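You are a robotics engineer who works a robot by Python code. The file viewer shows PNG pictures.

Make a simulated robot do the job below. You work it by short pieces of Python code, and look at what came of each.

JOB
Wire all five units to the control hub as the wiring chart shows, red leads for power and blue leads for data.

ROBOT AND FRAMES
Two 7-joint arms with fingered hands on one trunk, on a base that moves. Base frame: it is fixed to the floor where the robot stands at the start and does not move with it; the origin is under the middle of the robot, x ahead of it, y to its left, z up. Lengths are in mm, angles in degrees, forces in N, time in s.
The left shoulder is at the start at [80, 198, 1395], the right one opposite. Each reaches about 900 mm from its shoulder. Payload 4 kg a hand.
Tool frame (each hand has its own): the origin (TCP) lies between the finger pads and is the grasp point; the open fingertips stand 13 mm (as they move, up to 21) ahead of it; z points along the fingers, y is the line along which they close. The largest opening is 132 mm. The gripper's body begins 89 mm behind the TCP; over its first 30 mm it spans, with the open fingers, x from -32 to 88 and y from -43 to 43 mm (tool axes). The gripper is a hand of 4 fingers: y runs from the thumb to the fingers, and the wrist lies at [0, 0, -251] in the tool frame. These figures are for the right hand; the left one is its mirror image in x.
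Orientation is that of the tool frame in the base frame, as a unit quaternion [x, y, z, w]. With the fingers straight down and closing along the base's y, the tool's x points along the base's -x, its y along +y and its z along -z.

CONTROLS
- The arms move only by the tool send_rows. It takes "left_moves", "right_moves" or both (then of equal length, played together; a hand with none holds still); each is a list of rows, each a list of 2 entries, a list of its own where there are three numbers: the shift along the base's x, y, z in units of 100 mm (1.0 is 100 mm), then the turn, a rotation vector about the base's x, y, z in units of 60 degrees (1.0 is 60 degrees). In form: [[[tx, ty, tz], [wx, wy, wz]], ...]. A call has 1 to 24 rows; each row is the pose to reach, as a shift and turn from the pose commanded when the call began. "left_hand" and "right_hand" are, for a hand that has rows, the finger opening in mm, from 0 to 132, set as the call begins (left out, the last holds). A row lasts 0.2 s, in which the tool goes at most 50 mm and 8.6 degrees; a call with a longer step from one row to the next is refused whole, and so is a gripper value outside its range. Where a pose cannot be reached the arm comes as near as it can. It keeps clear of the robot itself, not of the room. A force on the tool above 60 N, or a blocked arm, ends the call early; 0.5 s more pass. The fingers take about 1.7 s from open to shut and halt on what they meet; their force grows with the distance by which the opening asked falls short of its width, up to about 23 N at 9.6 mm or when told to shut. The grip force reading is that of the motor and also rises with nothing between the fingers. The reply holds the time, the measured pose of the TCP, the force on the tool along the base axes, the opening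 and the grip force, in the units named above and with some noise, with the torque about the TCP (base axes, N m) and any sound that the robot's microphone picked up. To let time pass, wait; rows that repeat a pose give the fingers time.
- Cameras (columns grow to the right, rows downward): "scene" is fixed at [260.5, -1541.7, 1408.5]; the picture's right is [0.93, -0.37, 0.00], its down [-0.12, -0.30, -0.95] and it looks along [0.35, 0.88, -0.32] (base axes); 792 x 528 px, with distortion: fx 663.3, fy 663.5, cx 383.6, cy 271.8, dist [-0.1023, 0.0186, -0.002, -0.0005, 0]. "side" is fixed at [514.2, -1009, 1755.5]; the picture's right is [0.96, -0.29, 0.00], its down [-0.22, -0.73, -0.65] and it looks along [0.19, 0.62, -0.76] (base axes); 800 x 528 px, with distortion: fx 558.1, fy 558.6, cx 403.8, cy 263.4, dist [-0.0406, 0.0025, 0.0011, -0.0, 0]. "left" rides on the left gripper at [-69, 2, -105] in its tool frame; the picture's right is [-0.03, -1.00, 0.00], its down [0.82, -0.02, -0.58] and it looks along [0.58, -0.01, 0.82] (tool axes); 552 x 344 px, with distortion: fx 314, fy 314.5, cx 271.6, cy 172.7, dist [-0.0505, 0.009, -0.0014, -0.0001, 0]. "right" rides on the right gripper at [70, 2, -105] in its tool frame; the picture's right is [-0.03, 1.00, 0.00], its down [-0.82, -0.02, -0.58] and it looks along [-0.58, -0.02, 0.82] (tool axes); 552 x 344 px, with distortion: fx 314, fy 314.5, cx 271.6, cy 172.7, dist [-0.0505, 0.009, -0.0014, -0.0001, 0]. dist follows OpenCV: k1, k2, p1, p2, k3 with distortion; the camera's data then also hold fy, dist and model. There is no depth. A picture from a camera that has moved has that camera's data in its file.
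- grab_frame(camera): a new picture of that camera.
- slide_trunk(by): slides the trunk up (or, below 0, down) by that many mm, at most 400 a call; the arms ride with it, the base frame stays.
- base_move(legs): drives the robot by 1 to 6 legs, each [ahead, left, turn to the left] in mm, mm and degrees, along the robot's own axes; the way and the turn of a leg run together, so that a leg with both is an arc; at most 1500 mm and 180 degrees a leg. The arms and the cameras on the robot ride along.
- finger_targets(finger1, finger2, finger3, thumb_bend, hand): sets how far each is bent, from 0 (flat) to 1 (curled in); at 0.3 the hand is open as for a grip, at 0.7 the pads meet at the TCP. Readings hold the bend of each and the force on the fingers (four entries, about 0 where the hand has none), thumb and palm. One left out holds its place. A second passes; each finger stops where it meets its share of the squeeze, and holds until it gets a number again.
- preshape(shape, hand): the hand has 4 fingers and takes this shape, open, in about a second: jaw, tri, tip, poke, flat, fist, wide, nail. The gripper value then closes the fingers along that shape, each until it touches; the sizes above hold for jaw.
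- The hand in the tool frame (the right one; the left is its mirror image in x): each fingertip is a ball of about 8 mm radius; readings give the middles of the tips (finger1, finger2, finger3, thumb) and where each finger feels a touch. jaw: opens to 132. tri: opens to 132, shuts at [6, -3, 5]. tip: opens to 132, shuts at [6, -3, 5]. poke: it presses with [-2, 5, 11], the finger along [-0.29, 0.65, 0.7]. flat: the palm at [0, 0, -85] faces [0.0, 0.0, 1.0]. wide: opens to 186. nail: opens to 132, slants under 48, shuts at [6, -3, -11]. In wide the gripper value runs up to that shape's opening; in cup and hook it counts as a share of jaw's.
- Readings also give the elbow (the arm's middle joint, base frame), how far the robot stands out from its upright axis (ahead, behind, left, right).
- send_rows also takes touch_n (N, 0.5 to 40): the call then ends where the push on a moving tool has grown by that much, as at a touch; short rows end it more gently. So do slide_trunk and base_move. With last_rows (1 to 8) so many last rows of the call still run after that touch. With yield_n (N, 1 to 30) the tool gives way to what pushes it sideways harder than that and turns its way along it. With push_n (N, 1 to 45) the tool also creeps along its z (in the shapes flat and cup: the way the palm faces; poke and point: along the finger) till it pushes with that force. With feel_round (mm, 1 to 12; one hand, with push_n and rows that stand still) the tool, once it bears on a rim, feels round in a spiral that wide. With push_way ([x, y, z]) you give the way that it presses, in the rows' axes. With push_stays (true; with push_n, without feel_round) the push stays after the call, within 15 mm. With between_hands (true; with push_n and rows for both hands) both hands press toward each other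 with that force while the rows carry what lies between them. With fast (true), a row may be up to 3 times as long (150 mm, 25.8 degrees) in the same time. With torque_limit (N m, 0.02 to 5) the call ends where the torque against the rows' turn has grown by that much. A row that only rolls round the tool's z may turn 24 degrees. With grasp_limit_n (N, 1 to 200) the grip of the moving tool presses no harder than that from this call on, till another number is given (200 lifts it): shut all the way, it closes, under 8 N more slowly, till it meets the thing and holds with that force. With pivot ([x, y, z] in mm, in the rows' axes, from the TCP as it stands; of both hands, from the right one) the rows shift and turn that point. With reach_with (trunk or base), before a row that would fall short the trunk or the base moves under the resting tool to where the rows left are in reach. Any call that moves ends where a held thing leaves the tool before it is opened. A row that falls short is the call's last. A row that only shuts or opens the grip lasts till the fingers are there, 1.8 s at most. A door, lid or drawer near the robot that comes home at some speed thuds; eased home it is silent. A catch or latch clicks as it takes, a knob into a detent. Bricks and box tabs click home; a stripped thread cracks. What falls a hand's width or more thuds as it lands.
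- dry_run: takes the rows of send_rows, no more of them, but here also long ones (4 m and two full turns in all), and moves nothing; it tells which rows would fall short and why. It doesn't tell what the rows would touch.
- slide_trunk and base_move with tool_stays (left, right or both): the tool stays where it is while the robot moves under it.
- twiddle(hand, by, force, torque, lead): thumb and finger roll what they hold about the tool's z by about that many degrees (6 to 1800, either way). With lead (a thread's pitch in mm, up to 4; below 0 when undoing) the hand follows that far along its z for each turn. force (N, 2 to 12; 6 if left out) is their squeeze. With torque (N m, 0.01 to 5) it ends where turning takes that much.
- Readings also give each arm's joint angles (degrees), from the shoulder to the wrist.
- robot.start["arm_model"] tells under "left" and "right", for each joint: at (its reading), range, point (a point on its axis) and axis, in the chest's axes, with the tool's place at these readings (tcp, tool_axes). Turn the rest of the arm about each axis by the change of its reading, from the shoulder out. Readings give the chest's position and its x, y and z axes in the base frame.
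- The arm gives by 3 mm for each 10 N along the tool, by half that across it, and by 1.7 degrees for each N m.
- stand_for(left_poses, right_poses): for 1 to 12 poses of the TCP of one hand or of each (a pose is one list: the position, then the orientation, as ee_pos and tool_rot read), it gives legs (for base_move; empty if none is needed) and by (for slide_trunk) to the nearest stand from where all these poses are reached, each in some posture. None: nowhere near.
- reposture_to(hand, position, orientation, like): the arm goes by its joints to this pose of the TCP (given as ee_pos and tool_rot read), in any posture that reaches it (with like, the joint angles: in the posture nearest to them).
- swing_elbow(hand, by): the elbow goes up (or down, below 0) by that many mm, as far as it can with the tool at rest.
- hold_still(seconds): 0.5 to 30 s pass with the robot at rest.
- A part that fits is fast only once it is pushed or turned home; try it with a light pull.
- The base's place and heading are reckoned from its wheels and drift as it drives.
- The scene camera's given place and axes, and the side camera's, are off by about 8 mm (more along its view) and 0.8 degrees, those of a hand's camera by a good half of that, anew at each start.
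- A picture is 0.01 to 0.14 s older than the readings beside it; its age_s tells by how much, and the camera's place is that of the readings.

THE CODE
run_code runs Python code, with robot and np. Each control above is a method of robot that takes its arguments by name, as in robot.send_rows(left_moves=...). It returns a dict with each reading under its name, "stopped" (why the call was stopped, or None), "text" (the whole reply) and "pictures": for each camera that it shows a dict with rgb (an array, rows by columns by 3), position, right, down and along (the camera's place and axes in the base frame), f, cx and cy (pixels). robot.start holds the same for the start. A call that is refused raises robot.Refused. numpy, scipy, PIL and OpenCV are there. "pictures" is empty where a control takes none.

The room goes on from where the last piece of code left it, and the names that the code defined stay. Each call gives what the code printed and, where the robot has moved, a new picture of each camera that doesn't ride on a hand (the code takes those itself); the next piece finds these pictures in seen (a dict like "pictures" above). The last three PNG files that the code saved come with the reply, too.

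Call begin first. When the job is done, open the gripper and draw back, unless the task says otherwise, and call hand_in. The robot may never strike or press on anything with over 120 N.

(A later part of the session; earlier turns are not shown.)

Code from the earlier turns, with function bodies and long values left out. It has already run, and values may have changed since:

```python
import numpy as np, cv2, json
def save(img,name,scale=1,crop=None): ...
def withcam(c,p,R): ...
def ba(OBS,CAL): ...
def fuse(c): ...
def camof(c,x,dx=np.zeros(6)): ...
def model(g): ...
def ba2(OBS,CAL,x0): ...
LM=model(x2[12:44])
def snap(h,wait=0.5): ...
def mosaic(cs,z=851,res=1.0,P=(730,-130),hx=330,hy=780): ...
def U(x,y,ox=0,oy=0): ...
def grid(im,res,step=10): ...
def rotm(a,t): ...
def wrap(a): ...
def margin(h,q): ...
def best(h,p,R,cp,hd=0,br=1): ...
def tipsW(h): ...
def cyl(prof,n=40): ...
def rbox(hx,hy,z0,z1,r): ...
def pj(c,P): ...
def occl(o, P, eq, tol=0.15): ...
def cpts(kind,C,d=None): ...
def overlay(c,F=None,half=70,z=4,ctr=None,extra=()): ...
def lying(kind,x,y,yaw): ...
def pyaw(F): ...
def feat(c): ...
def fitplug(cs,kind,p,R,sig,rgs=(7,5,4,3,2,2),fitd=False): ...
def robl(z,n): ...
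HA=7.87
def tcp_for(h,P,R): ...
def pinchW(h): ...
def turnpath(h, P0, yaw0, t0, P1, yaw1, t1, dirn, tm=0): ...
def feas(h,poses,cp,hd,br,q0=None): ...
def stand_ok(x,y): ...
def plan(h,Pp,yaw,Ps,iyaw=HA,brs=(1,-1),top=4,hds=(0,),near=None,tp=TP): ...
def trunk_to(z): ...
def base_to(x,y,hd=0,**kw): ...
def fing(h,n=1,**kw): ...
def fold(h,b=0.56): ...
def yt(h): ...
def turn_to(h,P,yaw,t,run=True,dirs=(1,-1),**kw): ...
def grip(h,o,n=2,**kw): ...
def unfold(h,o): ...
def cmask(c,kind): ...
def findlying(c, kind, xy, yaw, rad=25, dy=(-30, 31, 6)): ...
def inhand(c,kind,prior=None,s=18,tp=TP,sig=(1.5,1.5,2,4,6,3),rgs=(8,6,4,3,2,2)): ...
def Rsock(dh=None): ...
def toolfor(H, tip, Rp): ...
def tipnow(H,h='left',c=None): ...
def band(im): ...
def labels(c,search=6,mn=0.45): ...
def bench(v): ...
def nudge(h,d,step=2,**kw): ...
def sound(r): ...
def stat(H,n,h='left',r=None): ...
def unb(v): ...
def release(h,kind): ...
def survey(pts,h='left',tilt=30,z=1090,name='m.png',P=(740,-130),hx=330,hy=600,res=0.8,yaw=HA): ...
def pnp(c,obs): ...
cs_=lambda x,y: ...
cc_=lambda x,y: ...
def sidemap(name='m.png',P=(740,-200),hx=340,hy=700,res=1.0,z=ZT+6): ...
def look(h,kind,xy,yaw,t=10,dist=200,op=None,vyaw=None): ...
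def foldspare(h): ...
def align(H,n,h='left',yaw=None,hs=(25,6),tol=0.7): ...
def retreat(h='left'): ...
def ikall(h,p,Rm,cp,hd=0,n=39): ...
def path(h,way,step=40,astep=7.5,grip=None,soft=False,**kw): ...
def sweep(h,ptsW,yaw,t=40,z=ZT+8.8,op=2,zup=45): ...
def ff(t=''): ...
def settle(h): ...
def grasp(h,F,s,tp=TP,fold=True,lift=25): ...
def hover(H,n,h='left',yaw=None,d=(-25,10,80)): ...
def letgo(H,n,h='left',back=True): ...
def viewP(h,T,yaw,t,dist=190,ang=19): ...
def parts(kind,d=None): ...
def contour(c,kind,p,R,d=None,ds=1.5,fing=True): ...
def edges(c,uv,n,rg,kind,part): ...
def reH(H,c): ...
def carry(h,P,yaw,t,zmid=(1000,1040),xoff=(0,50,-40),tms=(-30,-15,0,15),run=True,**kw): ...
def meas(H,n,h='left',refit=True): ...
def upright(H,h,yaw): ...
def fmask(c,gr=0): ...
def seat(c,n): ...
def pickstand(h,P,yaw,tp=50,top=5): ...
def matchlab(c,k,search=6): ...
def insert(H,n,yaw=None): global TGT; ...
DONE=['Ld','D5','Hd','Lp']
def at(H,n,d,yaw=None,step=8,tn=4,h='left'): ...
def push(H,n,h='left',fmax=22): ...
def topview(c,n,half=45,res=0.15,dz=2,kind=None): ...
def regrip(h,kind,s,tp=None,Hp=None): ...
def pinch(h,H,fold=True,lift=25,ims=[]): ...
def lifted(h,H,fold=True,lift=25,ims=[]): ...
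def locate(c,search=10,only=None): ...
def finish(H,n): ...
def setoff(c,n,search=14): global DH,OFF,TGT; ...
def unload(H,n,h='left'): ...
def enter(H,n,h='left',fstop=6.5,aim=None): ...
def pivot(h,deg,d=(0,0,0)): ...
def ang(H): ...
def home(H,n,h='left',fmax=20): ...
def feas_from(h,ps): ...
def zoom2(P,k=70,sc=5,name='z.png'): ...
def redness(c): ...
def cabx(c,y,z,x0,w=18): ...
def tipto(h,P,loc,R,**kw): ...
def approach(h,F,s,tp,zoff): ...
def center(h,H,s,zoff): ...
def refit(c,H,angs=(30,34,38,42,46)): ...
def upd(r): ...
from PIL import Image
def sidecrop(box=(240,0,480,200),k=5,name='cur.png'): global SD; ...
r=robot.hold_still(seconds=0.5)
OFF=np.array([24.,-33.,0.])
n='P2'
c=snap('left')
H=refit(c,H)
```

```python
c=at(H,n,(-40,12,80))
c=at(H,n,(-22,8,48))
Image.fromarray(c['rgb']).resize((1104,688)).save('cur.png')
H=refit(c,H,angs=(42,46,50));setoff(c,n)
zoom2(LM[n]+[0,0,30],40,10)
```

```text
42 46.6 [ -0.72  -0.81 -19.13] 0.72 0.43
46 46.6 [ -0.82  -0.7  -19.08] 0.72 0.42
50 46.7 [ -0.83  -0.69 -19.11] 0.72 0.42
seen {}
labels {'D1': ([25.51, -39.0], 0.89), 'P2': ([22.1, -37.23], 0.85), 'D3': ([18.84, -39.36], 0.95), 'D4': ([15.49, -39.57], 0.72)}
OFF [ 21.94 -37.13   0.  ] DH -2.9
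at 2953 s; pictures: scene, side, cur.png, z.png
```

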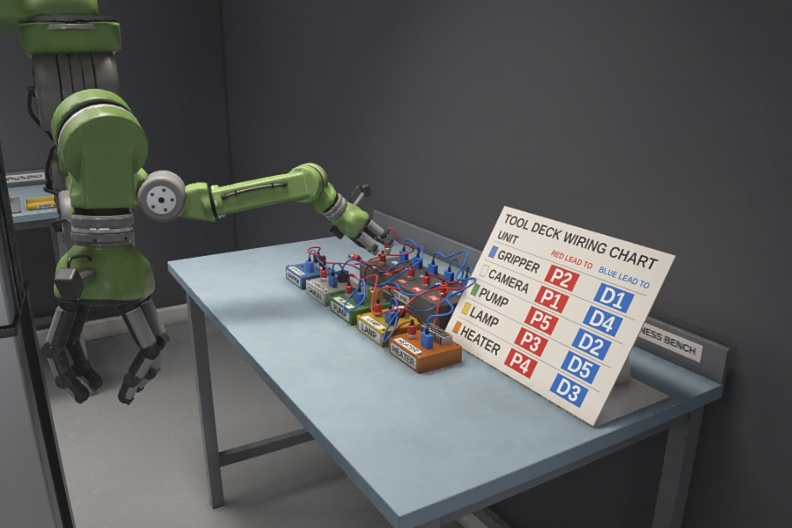

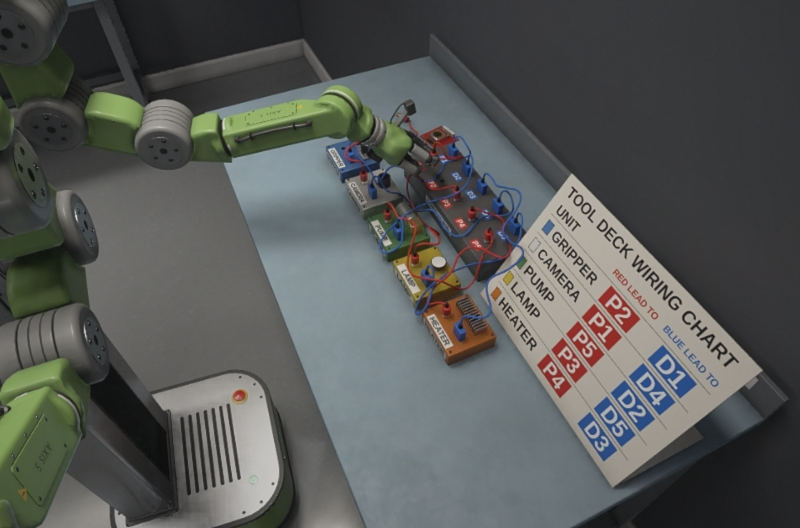

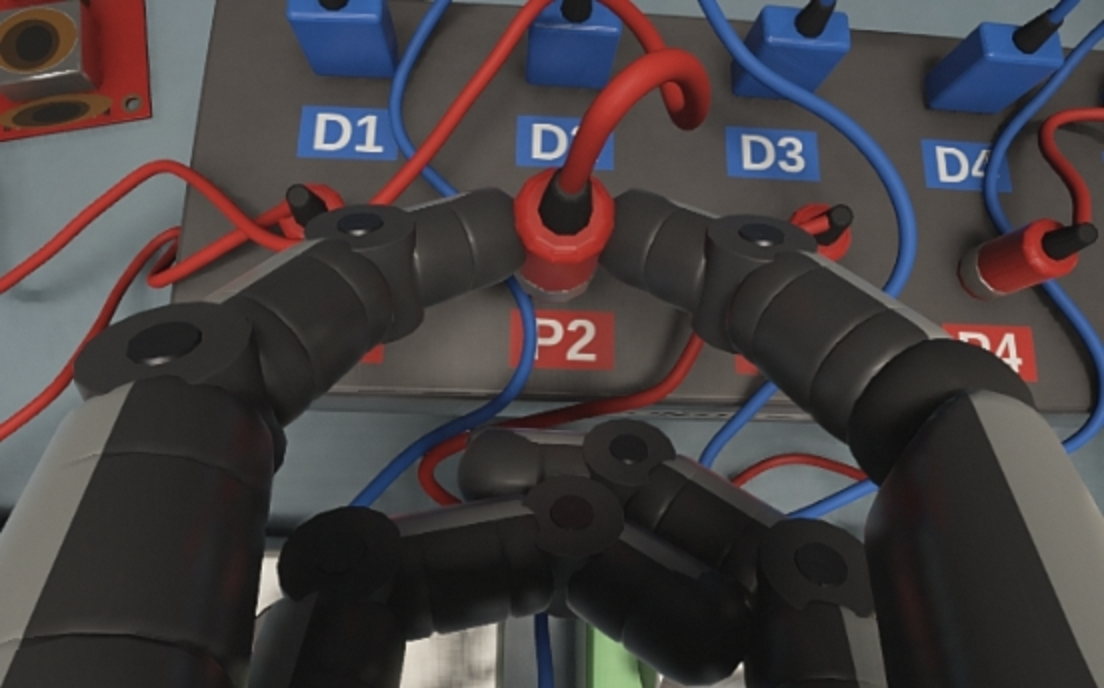

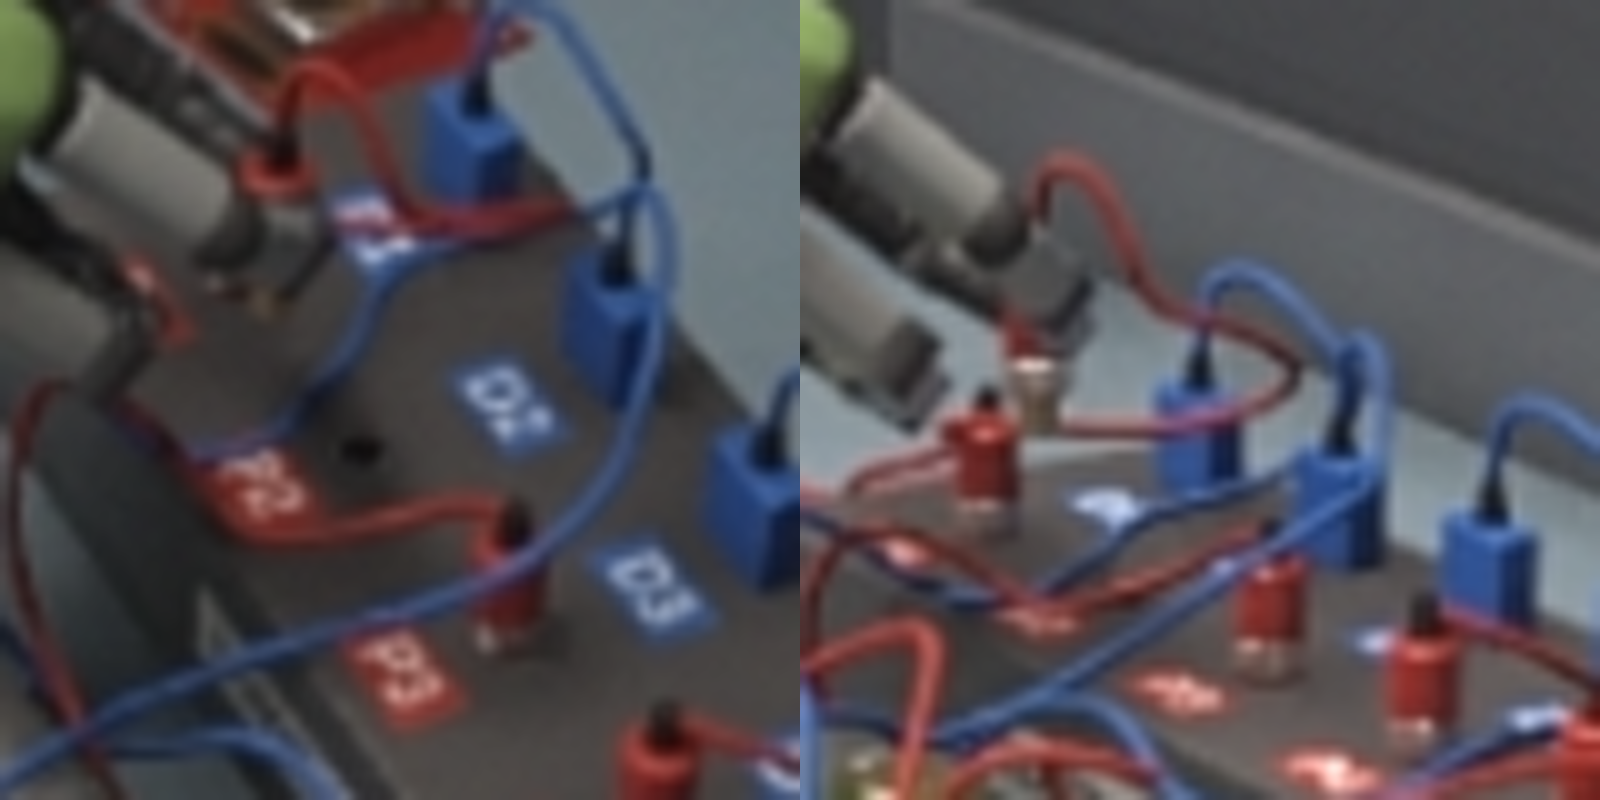

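```python
H=align(H,n,yaw=None,hs=(20,5),tol=0.6)
zoom2(LM[n]+[0,0,20],40,10)
```

```text
err [ 0.5 -0.6 19.4] lab 0.76 lean [-0.5  0.2]  F [-0.2 -0.2 -0.2] s -19.2 ang 46.8 fit 0.76 ff [22  0  0  0 22]
  err [-1.4 -0.8  5.7] lab 0.75 lean [-0.1 -0.1]  F [-0.1  0.2 -0.1] s -19.3 ang 46.8 fit 0.79 ff [22  0  0  0 22]
  err [-1.1  0.2  3.7] lab 0.74 lean [-0.1  0.1]  F [ 0.2  0.2 -0. ] s -19.4 ang 46.8 fit 0.73 ff [22  0  0  0 22]
at 2958 s; pictures: scene, side, l.png, o.png, z.png
```

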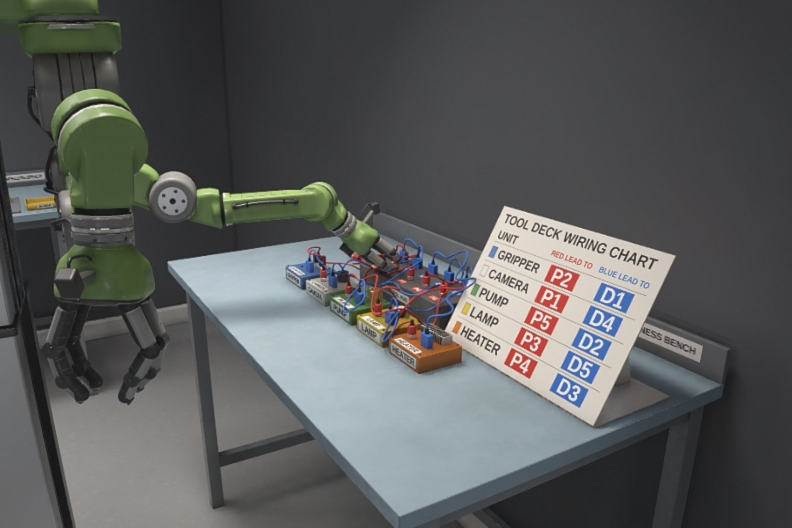

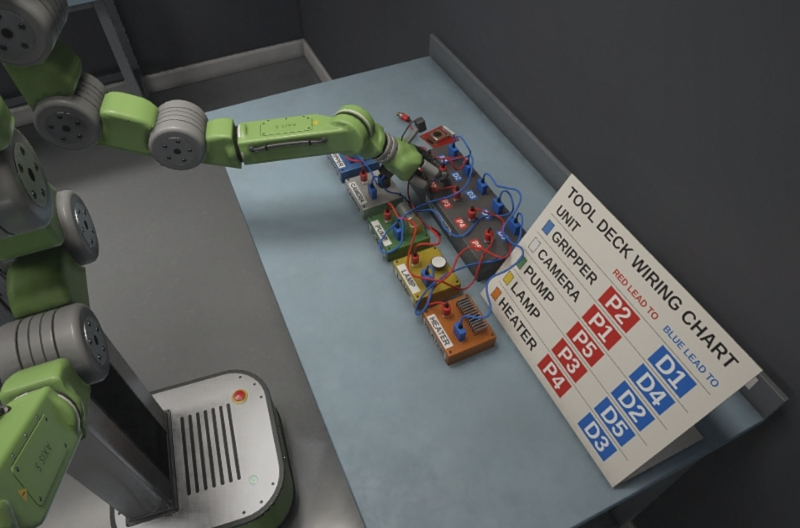

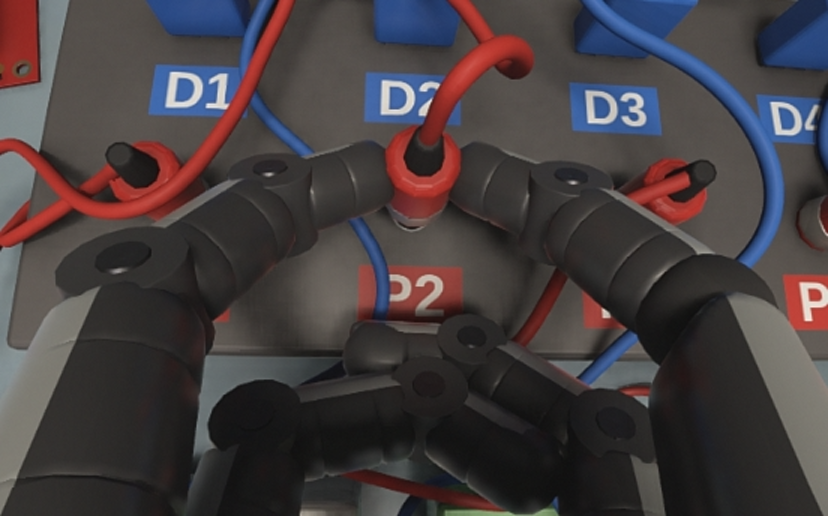

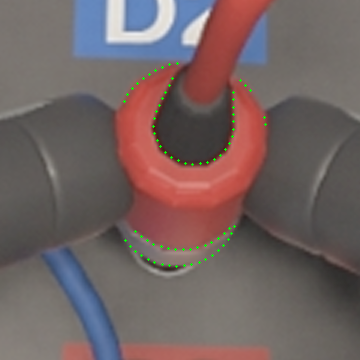

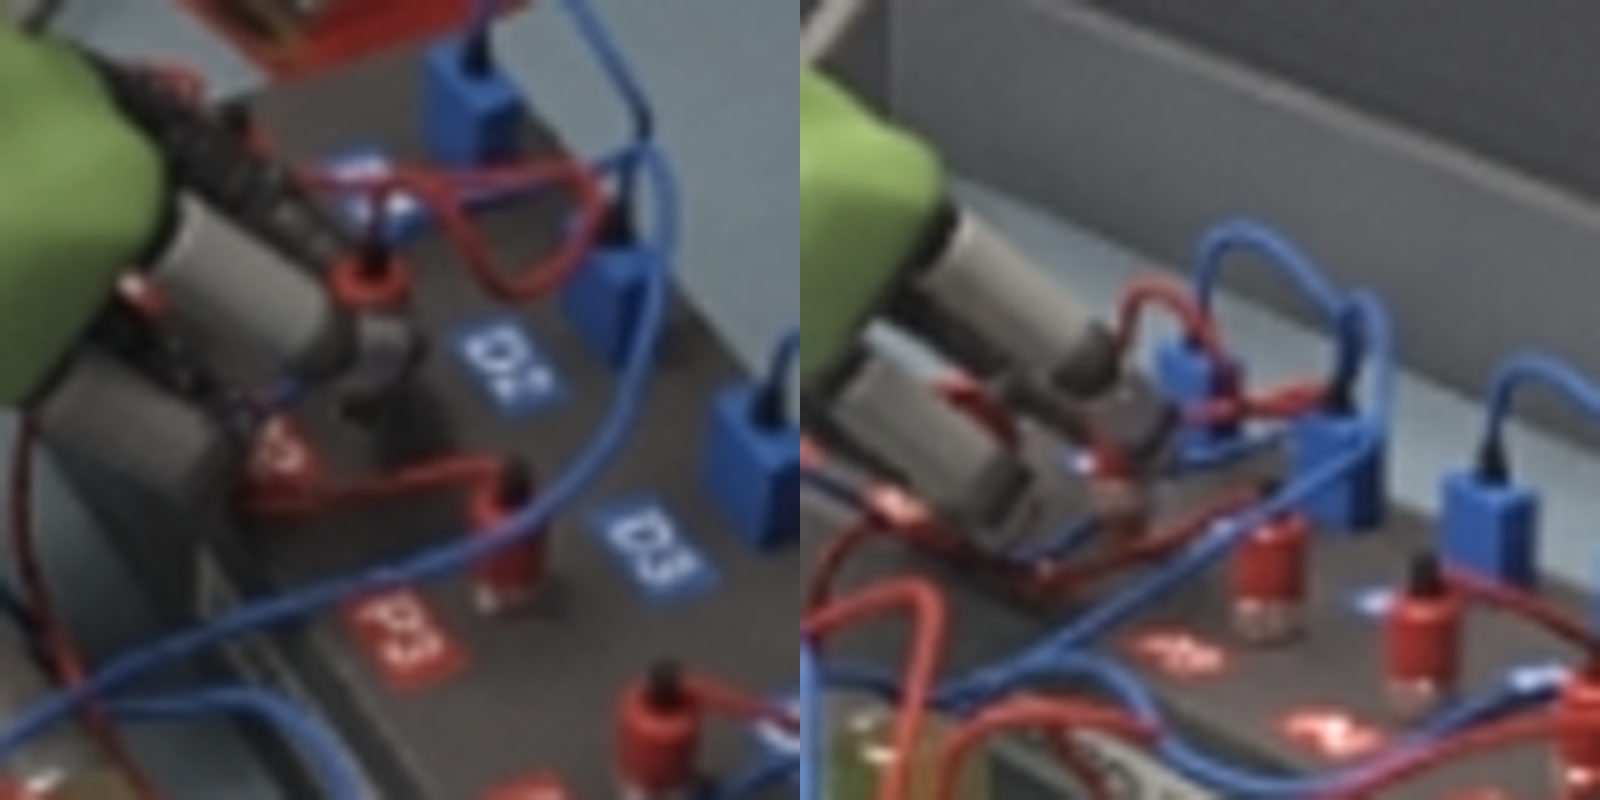

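```python
H,e=enter(H,n)
zoom2(LM[n]+[0,0,20],40,10)
```

```text
err [-1.   0.2  3.6] lab 0.73 lean [-0.1  0.2]  F [-0.  -0.2  0.1] s -19.5 ang 46.8 fit 0.74 ff [22  0  0  0 22]
  err [-0.5  0.5  2.8] lab 0.71 lean [-0.1  0. ]  F [0.  0.3 0. ] s -19.6 ang 46.9 fit 0.76 ff [22  0  0  0 22]
  err [-1.4  0.4  1.4] lab 0.73 lean [-1.1  1. ]  F [-0.2  0.7  1. ] s -19.7 ang 47.9 fit 0.75 ff [23  0  0  0 22]
  err [-1.2  0.4  0.1] lab 0.76 lean [-3.4  0.8]  F [-1.2  0.6  3.2] s -19.8 ang 50.3 fit 0.72 ff [23  0  0  0 22]
  err [-1.1  0.2 -0.3] lab 0.76 lean [-2.9  0.8]  F [-1.   1.2  3.1] s -19.9 ang 49.8 fit 0.7 ff [23  0  0  0 22]
  err [-1.2  0.5 -0.4] lab 0.77 lean [-1.8  0.2]  F [-0.7 -0.1  3.9] s -20.0 ang 48.7 fit 0.75 ff [23  0  0  0 23]
  err [-1.1  0.3 -3. ] lab 0.78 lean [-1.6  0.7]  F [-0.5  1.2  4.7] s -20.0 ang 48.7 fit 0.74 ff [23  0  0  0 22]
  err [-1.3  0.2 -2.9] lab 0.78 lean [-2.   0.1]  F [-1.2  0.6  6.1] s -20.0 ang 49.1 fit 0.72 ff [23  0  0  0 23]
  err [-1.1  0.2 -4.1] lab 0.8 lean [-1.6  0.4]  F [-0.5  1.3  8.2] s -20.0 ang 49.0 fit 0.75 ff [24  0  0  0 22]
at 2969 s; pictures: scene, side, l.png, o.png, z.png
```

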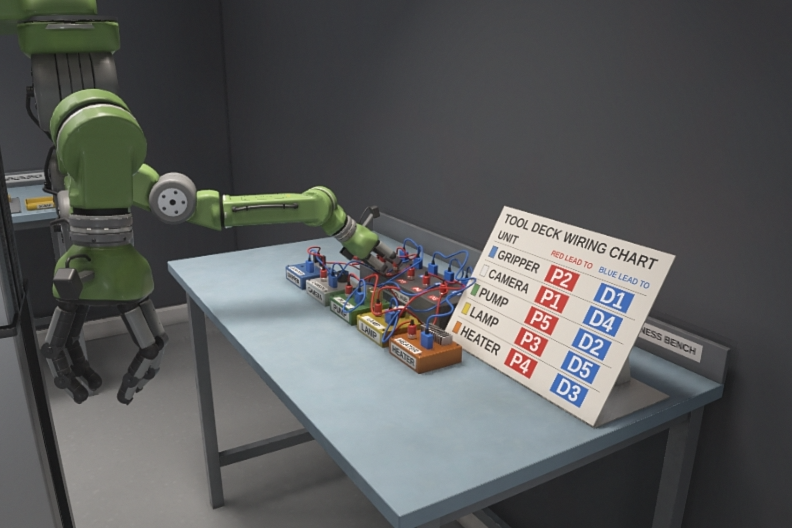

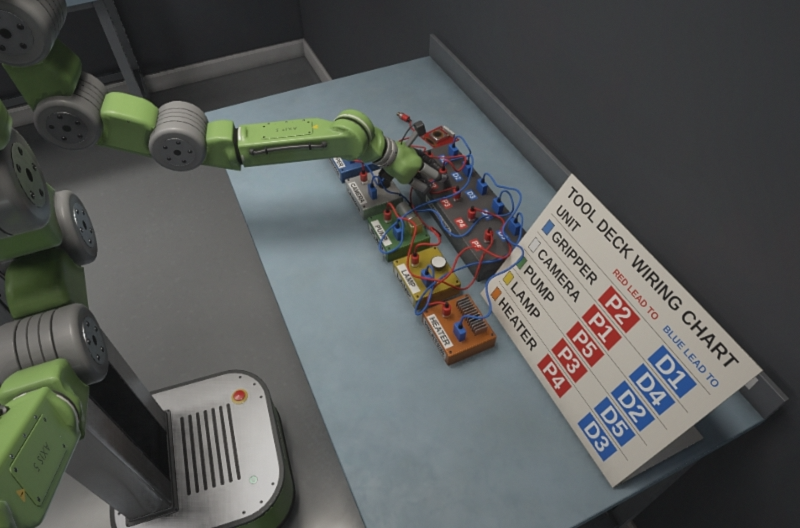

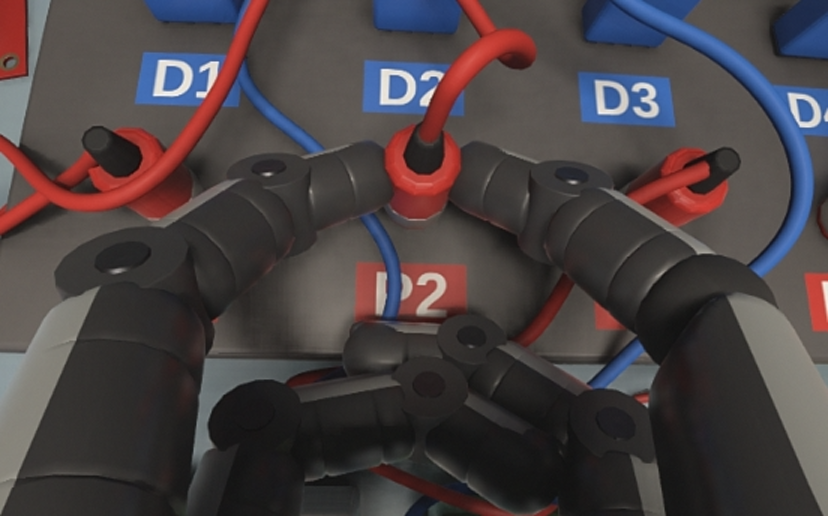

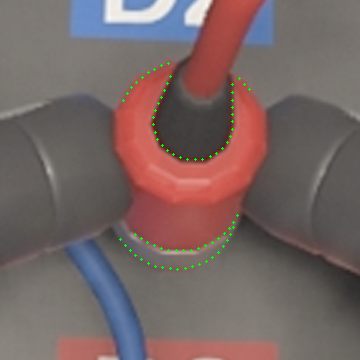

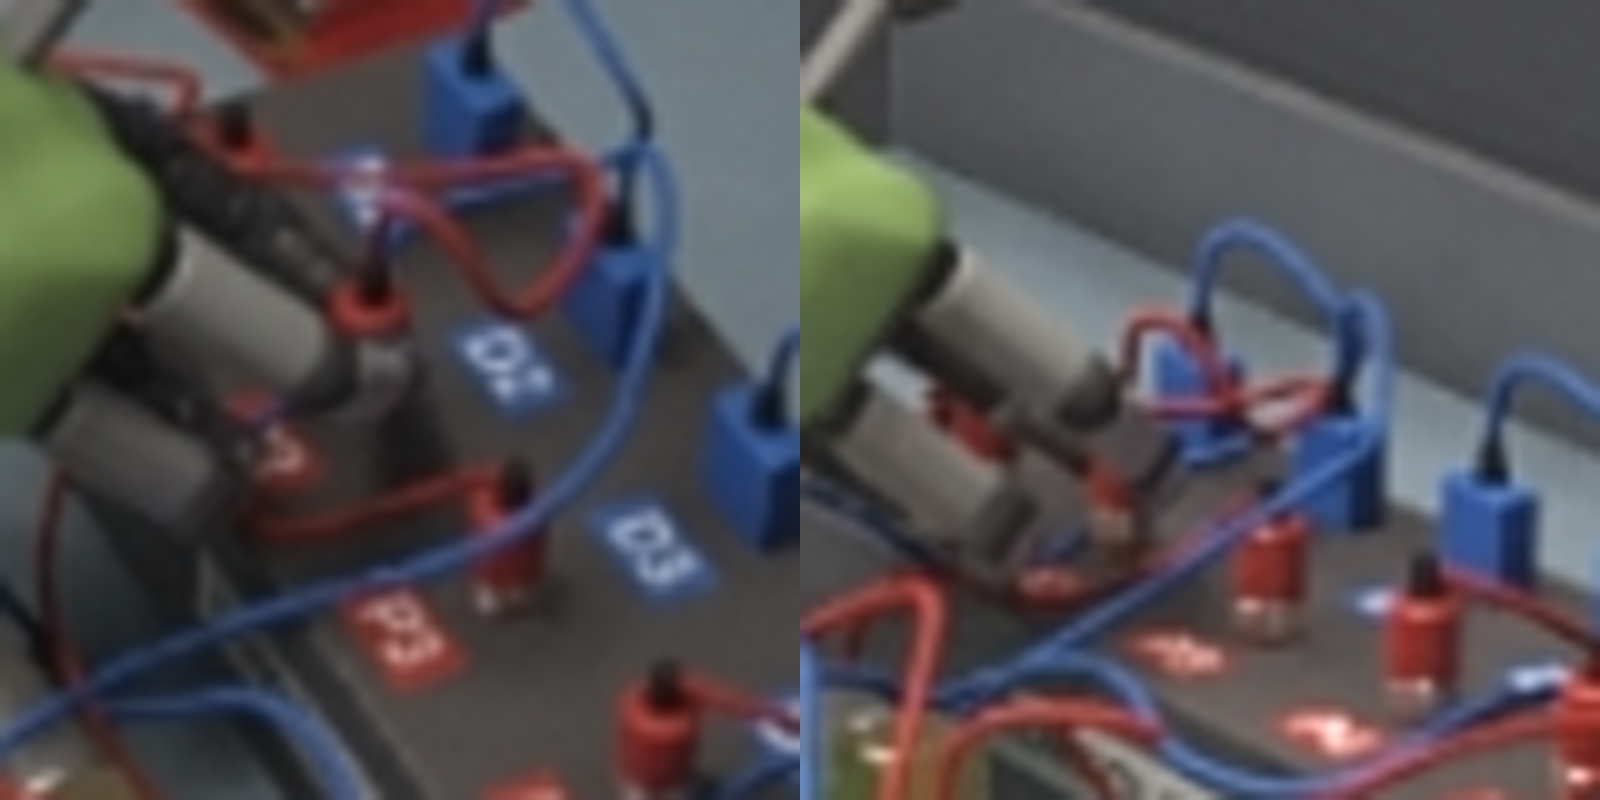

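```python
for i in range(3):
    r=pivot('left',3,(0,0,0.2)); H,e,c=meas(H,n,'left')
    if sound(r): print(sound(r))
save(c,'l.png',1.5);save(overlay(c,H,60,3),'o.png')
zoom2(LM[n]+[0,0,20],40,10)
```

```text
err [-1.1  0.2 -4.4] lab 0.78 lean [-2.6  0.4]  F [-0.4  1.   7.9] s -20.1 ang 47.2 fit 0.74 ff [24  0  0  0 23]
  err [-0.9  0.3 -5.3] lab 0.79 lean [-3.6  0.2]  F [0.1 0.4 7. ] s -20.1 ang 45.2 fit 0.76 ff [24  0  0  0 23]
  err [-0.9  0.4 -5. ] lab 0.81 lean [-4.6  0.1]  F [-0.2 -0.4  5.5] s -20.2 ang 43.2 fit 0.74 ff [23  0  0  0 23]
at 2972 s; pictures: scene, side, l.png, o.png, z.png
```

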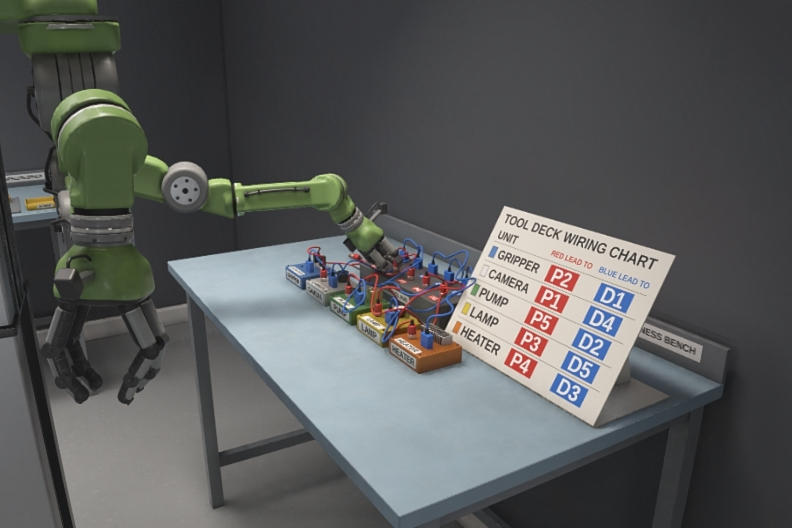

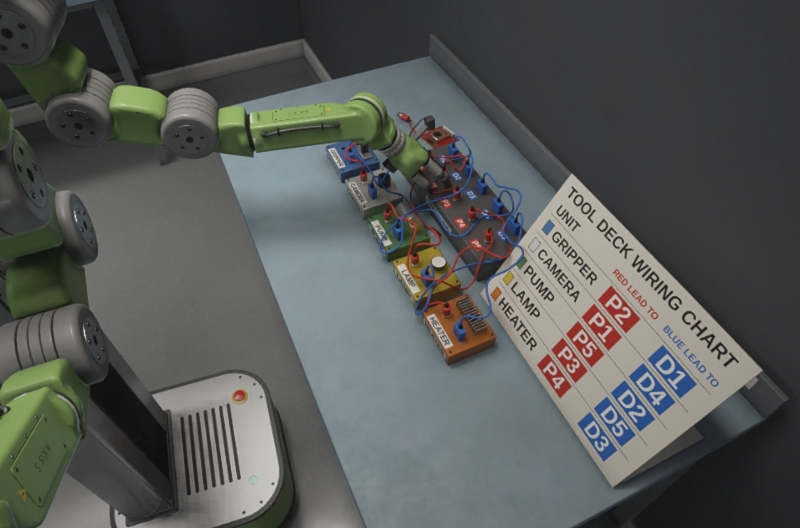

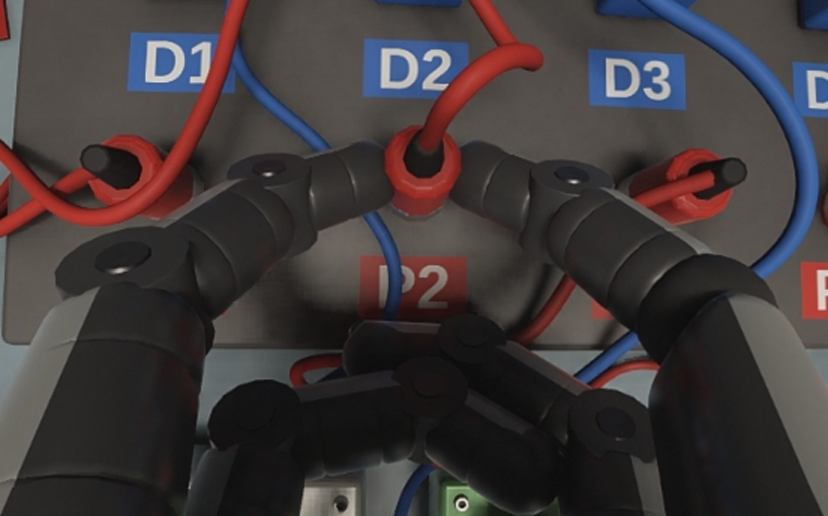

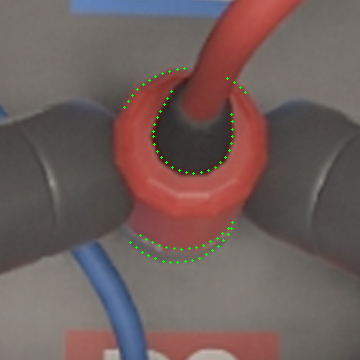

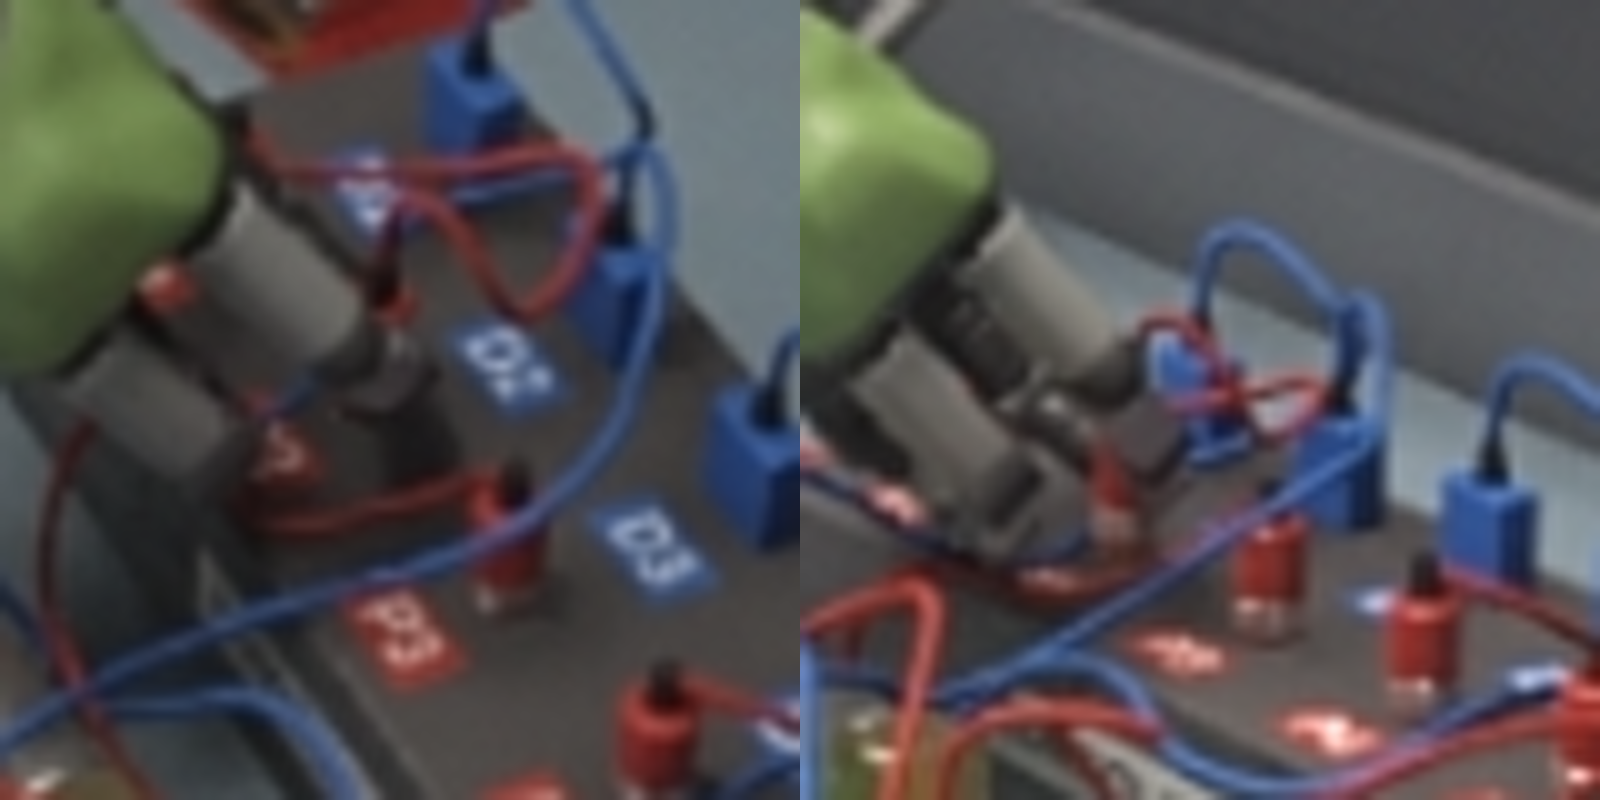

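```python
r=nudge('left',unb([-1.8,0,0]),step=1);H,e,c=meas(H,n,'left')
H,ok=home(H,n);print(ok)
zoom2(LM[n]+[0,0,20],40,10)
```

```text
err [-0.7  0.4 -4.9] lab 0.82 lean [-3.1  0.2]  F [1.8 0.7 5.6] s -20.2 ang 41.7 fit 0.74 ff [23  0  0  0 23]
  err [-0.7  0.4 -4.8] lab 0.82 lean [-3.1  0.3]  F [1.9 0.8 5.6] s -20.2 ang 41.7 fit 0.72 ff [23  0  0  0 23]
  err [-0.7  0.6 -5.6] lab 0.77 lean [-0.6  0.8]  F [2.1 1.  8.5] s -20.2 ang 39.5 fit 0.67 ff [24  0  0  0 23]
  err [-0.6  0.6 -5.4] lab 0.79 lean [-1.2  0.4]  F [ 1.2  1.  11.2] s -20.0 ang 40.1 fit 0.71 ff [24  0  0  0 23]
  err [-0.9  0.5 -9.4] lab 0.83 lean [-2.   0.3]  F [ 0.8  0.2 10.7] s -20.0 ang 40.8 fit 0.71 ff [24  0  0  0 24]
['heard: snap']
  err [ -0.7   0.3 -11.1] lab 0.81 lean [-1.6  0.5]  F [-0.1  0.7 13.1] s -19.9 ang 40.6 fit 0.7 ff [25  0  0  0 24]
HOME z -9.4 -11.1
True
at 2980 s; pictures: scene, side, l.png, o.png, z.png
```

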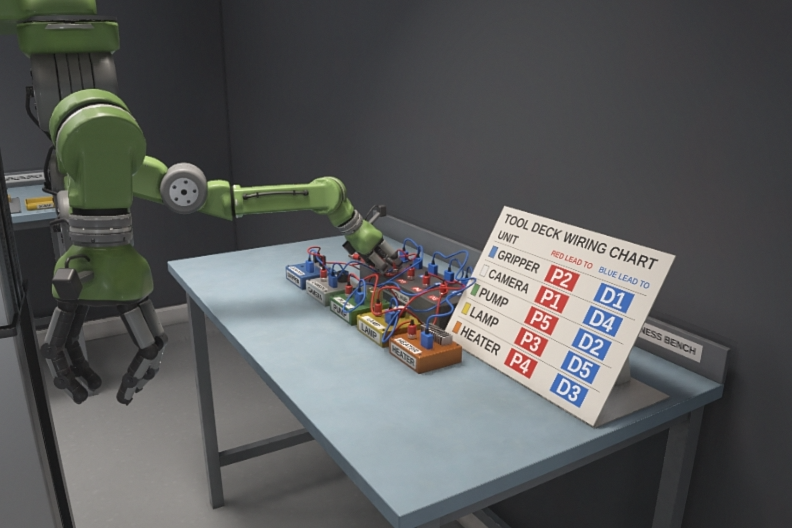

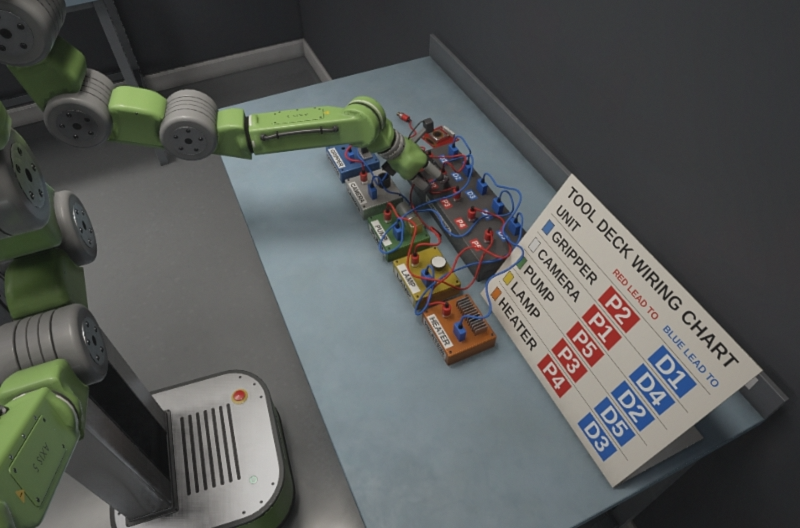

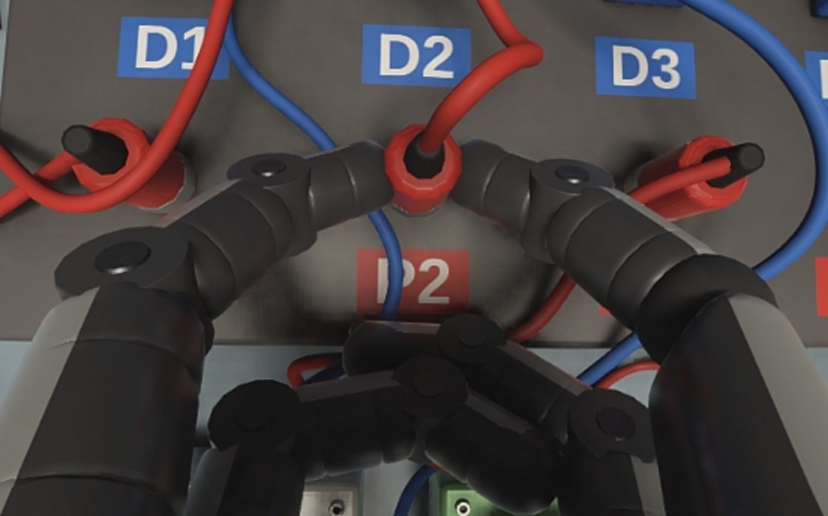

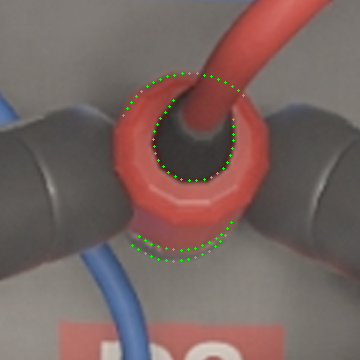

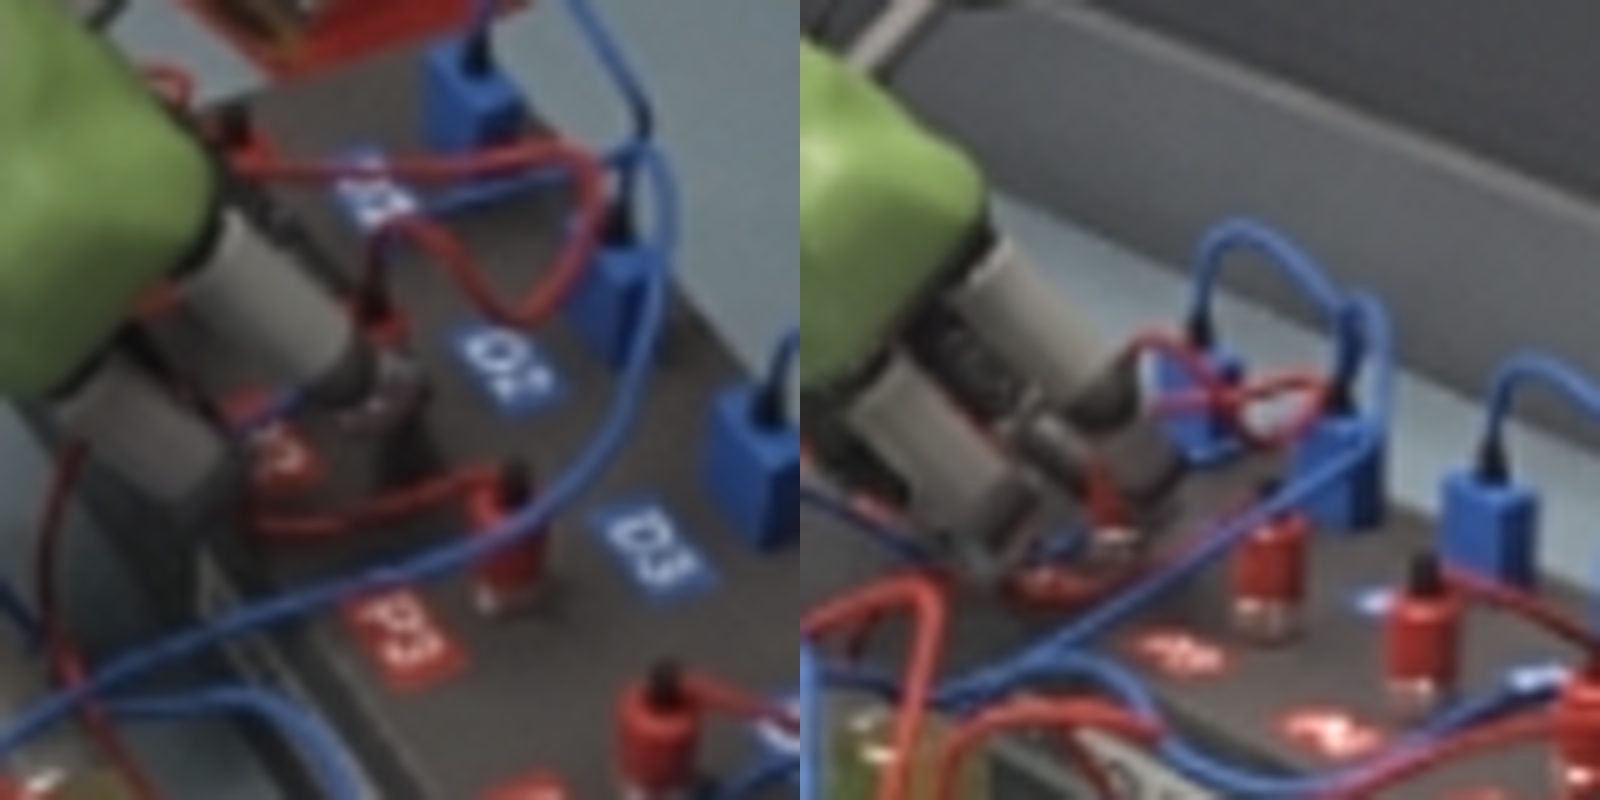

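```python
DONE.append(n);letgo(H,n)
c=snap('left');save(c,'l.png',2)
sidecrop(box=(320,80,500,220),k=6,name='a.png')
print(c['tcp'])
```

```text
err [-0.7  0.5 -9.8] lab 0.81 lean [-1.1  0.7]  F [ 1.5 -0.2  6.7] s -19.9 ang 39.5 fit 0.7 ff [23  0  0  0 23]
  err [-0.5  0.4 -8.9] lab 0.8 lean [-0.4  0.5]  F [ 2.6 -0.8 -0.6] s -20.0 ang 38.3 fit 0.72 ff [22  0  0  0 22]
open [-18.2, 25.8, 5.5] [-18.7, -26.2, 0.3] [0.0, 0.1, 0.0, 0.1, 0.1, 0.0] []
None [] [0.12, -0.02, 0.24]
[ 836.2 -172.4 1027.9]
at 2992 s; pictures: scene, side, l.png, a.png
```

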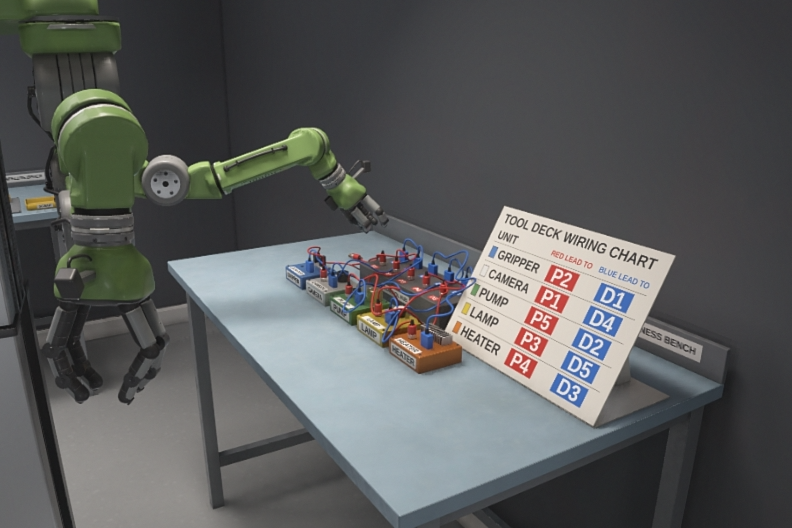

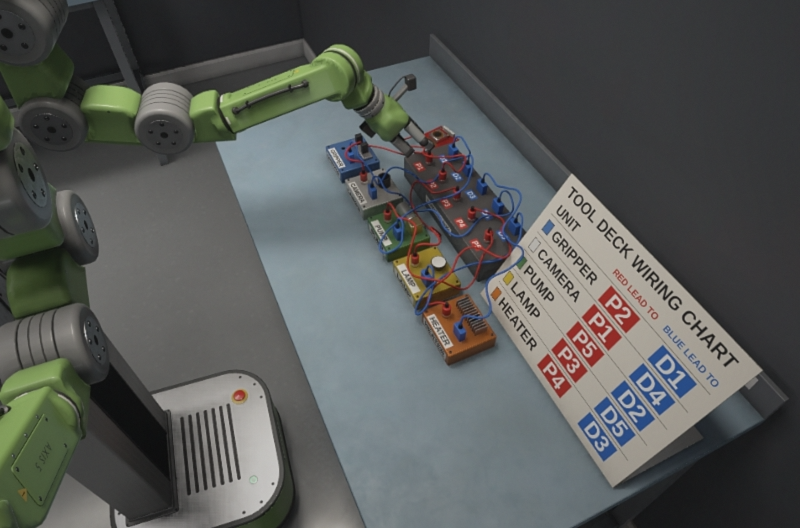

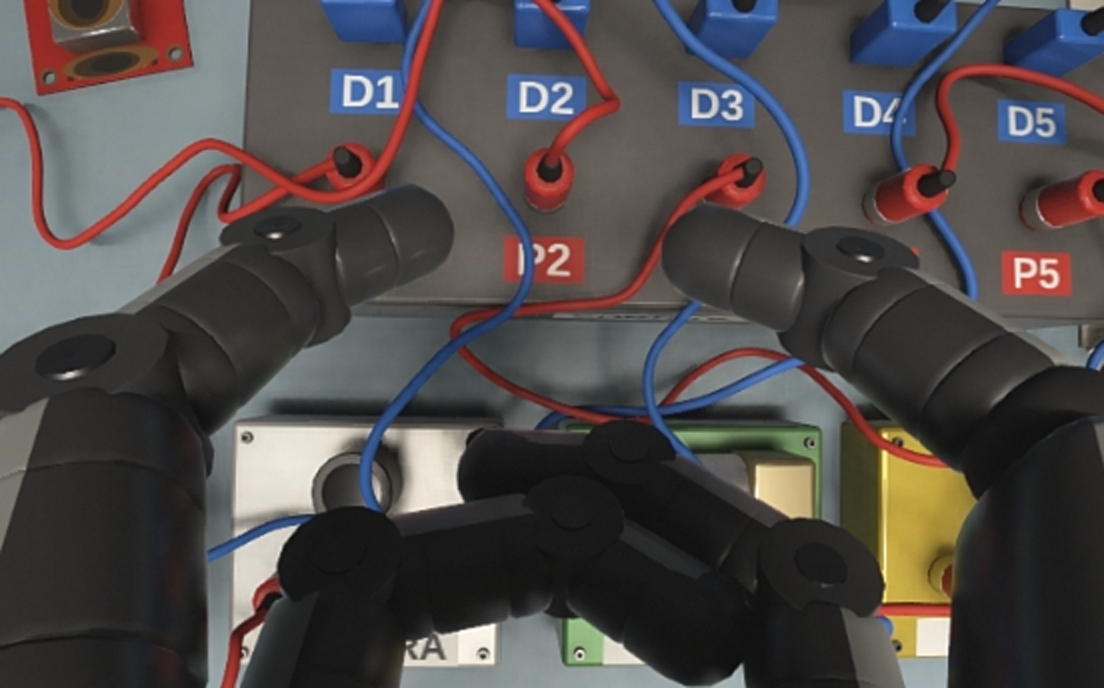

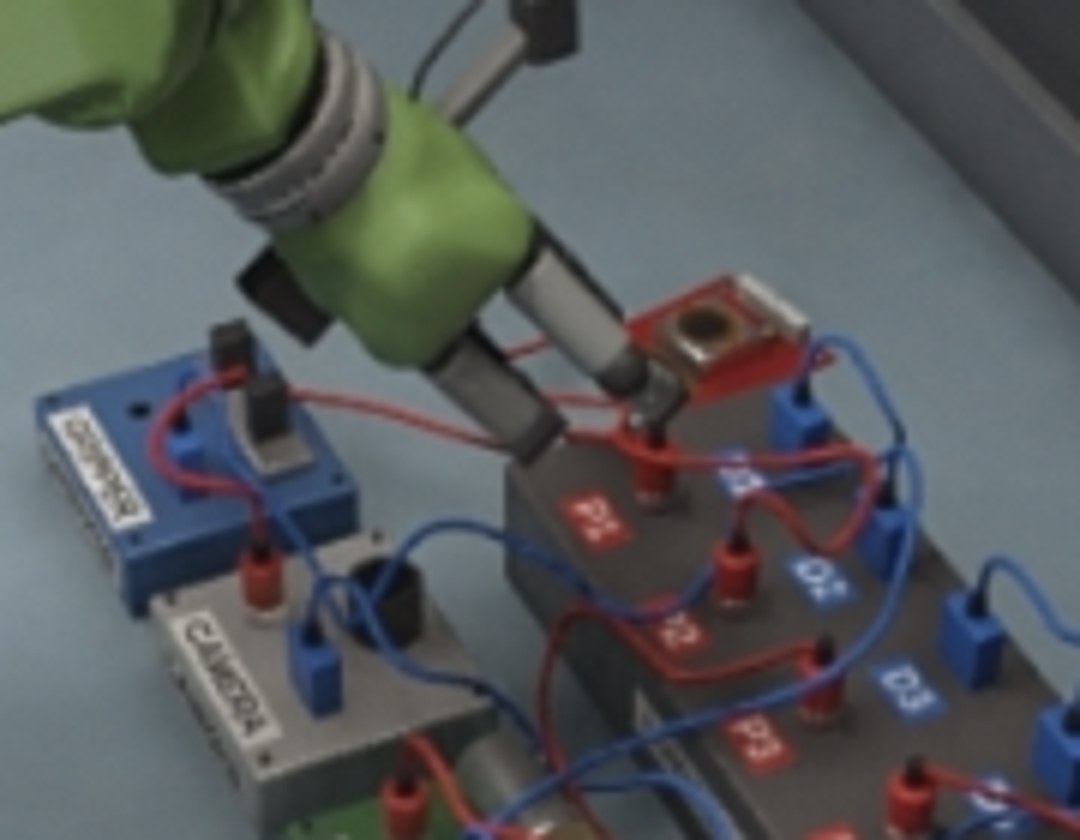

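```python
turn_to('left',np.array([840,-150,1080.]),HA+180,-38)
unfold('left',60)
turn_to('left',np.array([830,90,1060.]),HA+180,-42)
c=snap('left');save(c,'l.png',2)
sidecrop(box=(320,60,500,200),k=6,name='a.png')
```

```text
turn [(35, 3, 0)]
turn [(37, 0, 0)]
at 3005 s; pictures: scene, side, l.png, a.png
```

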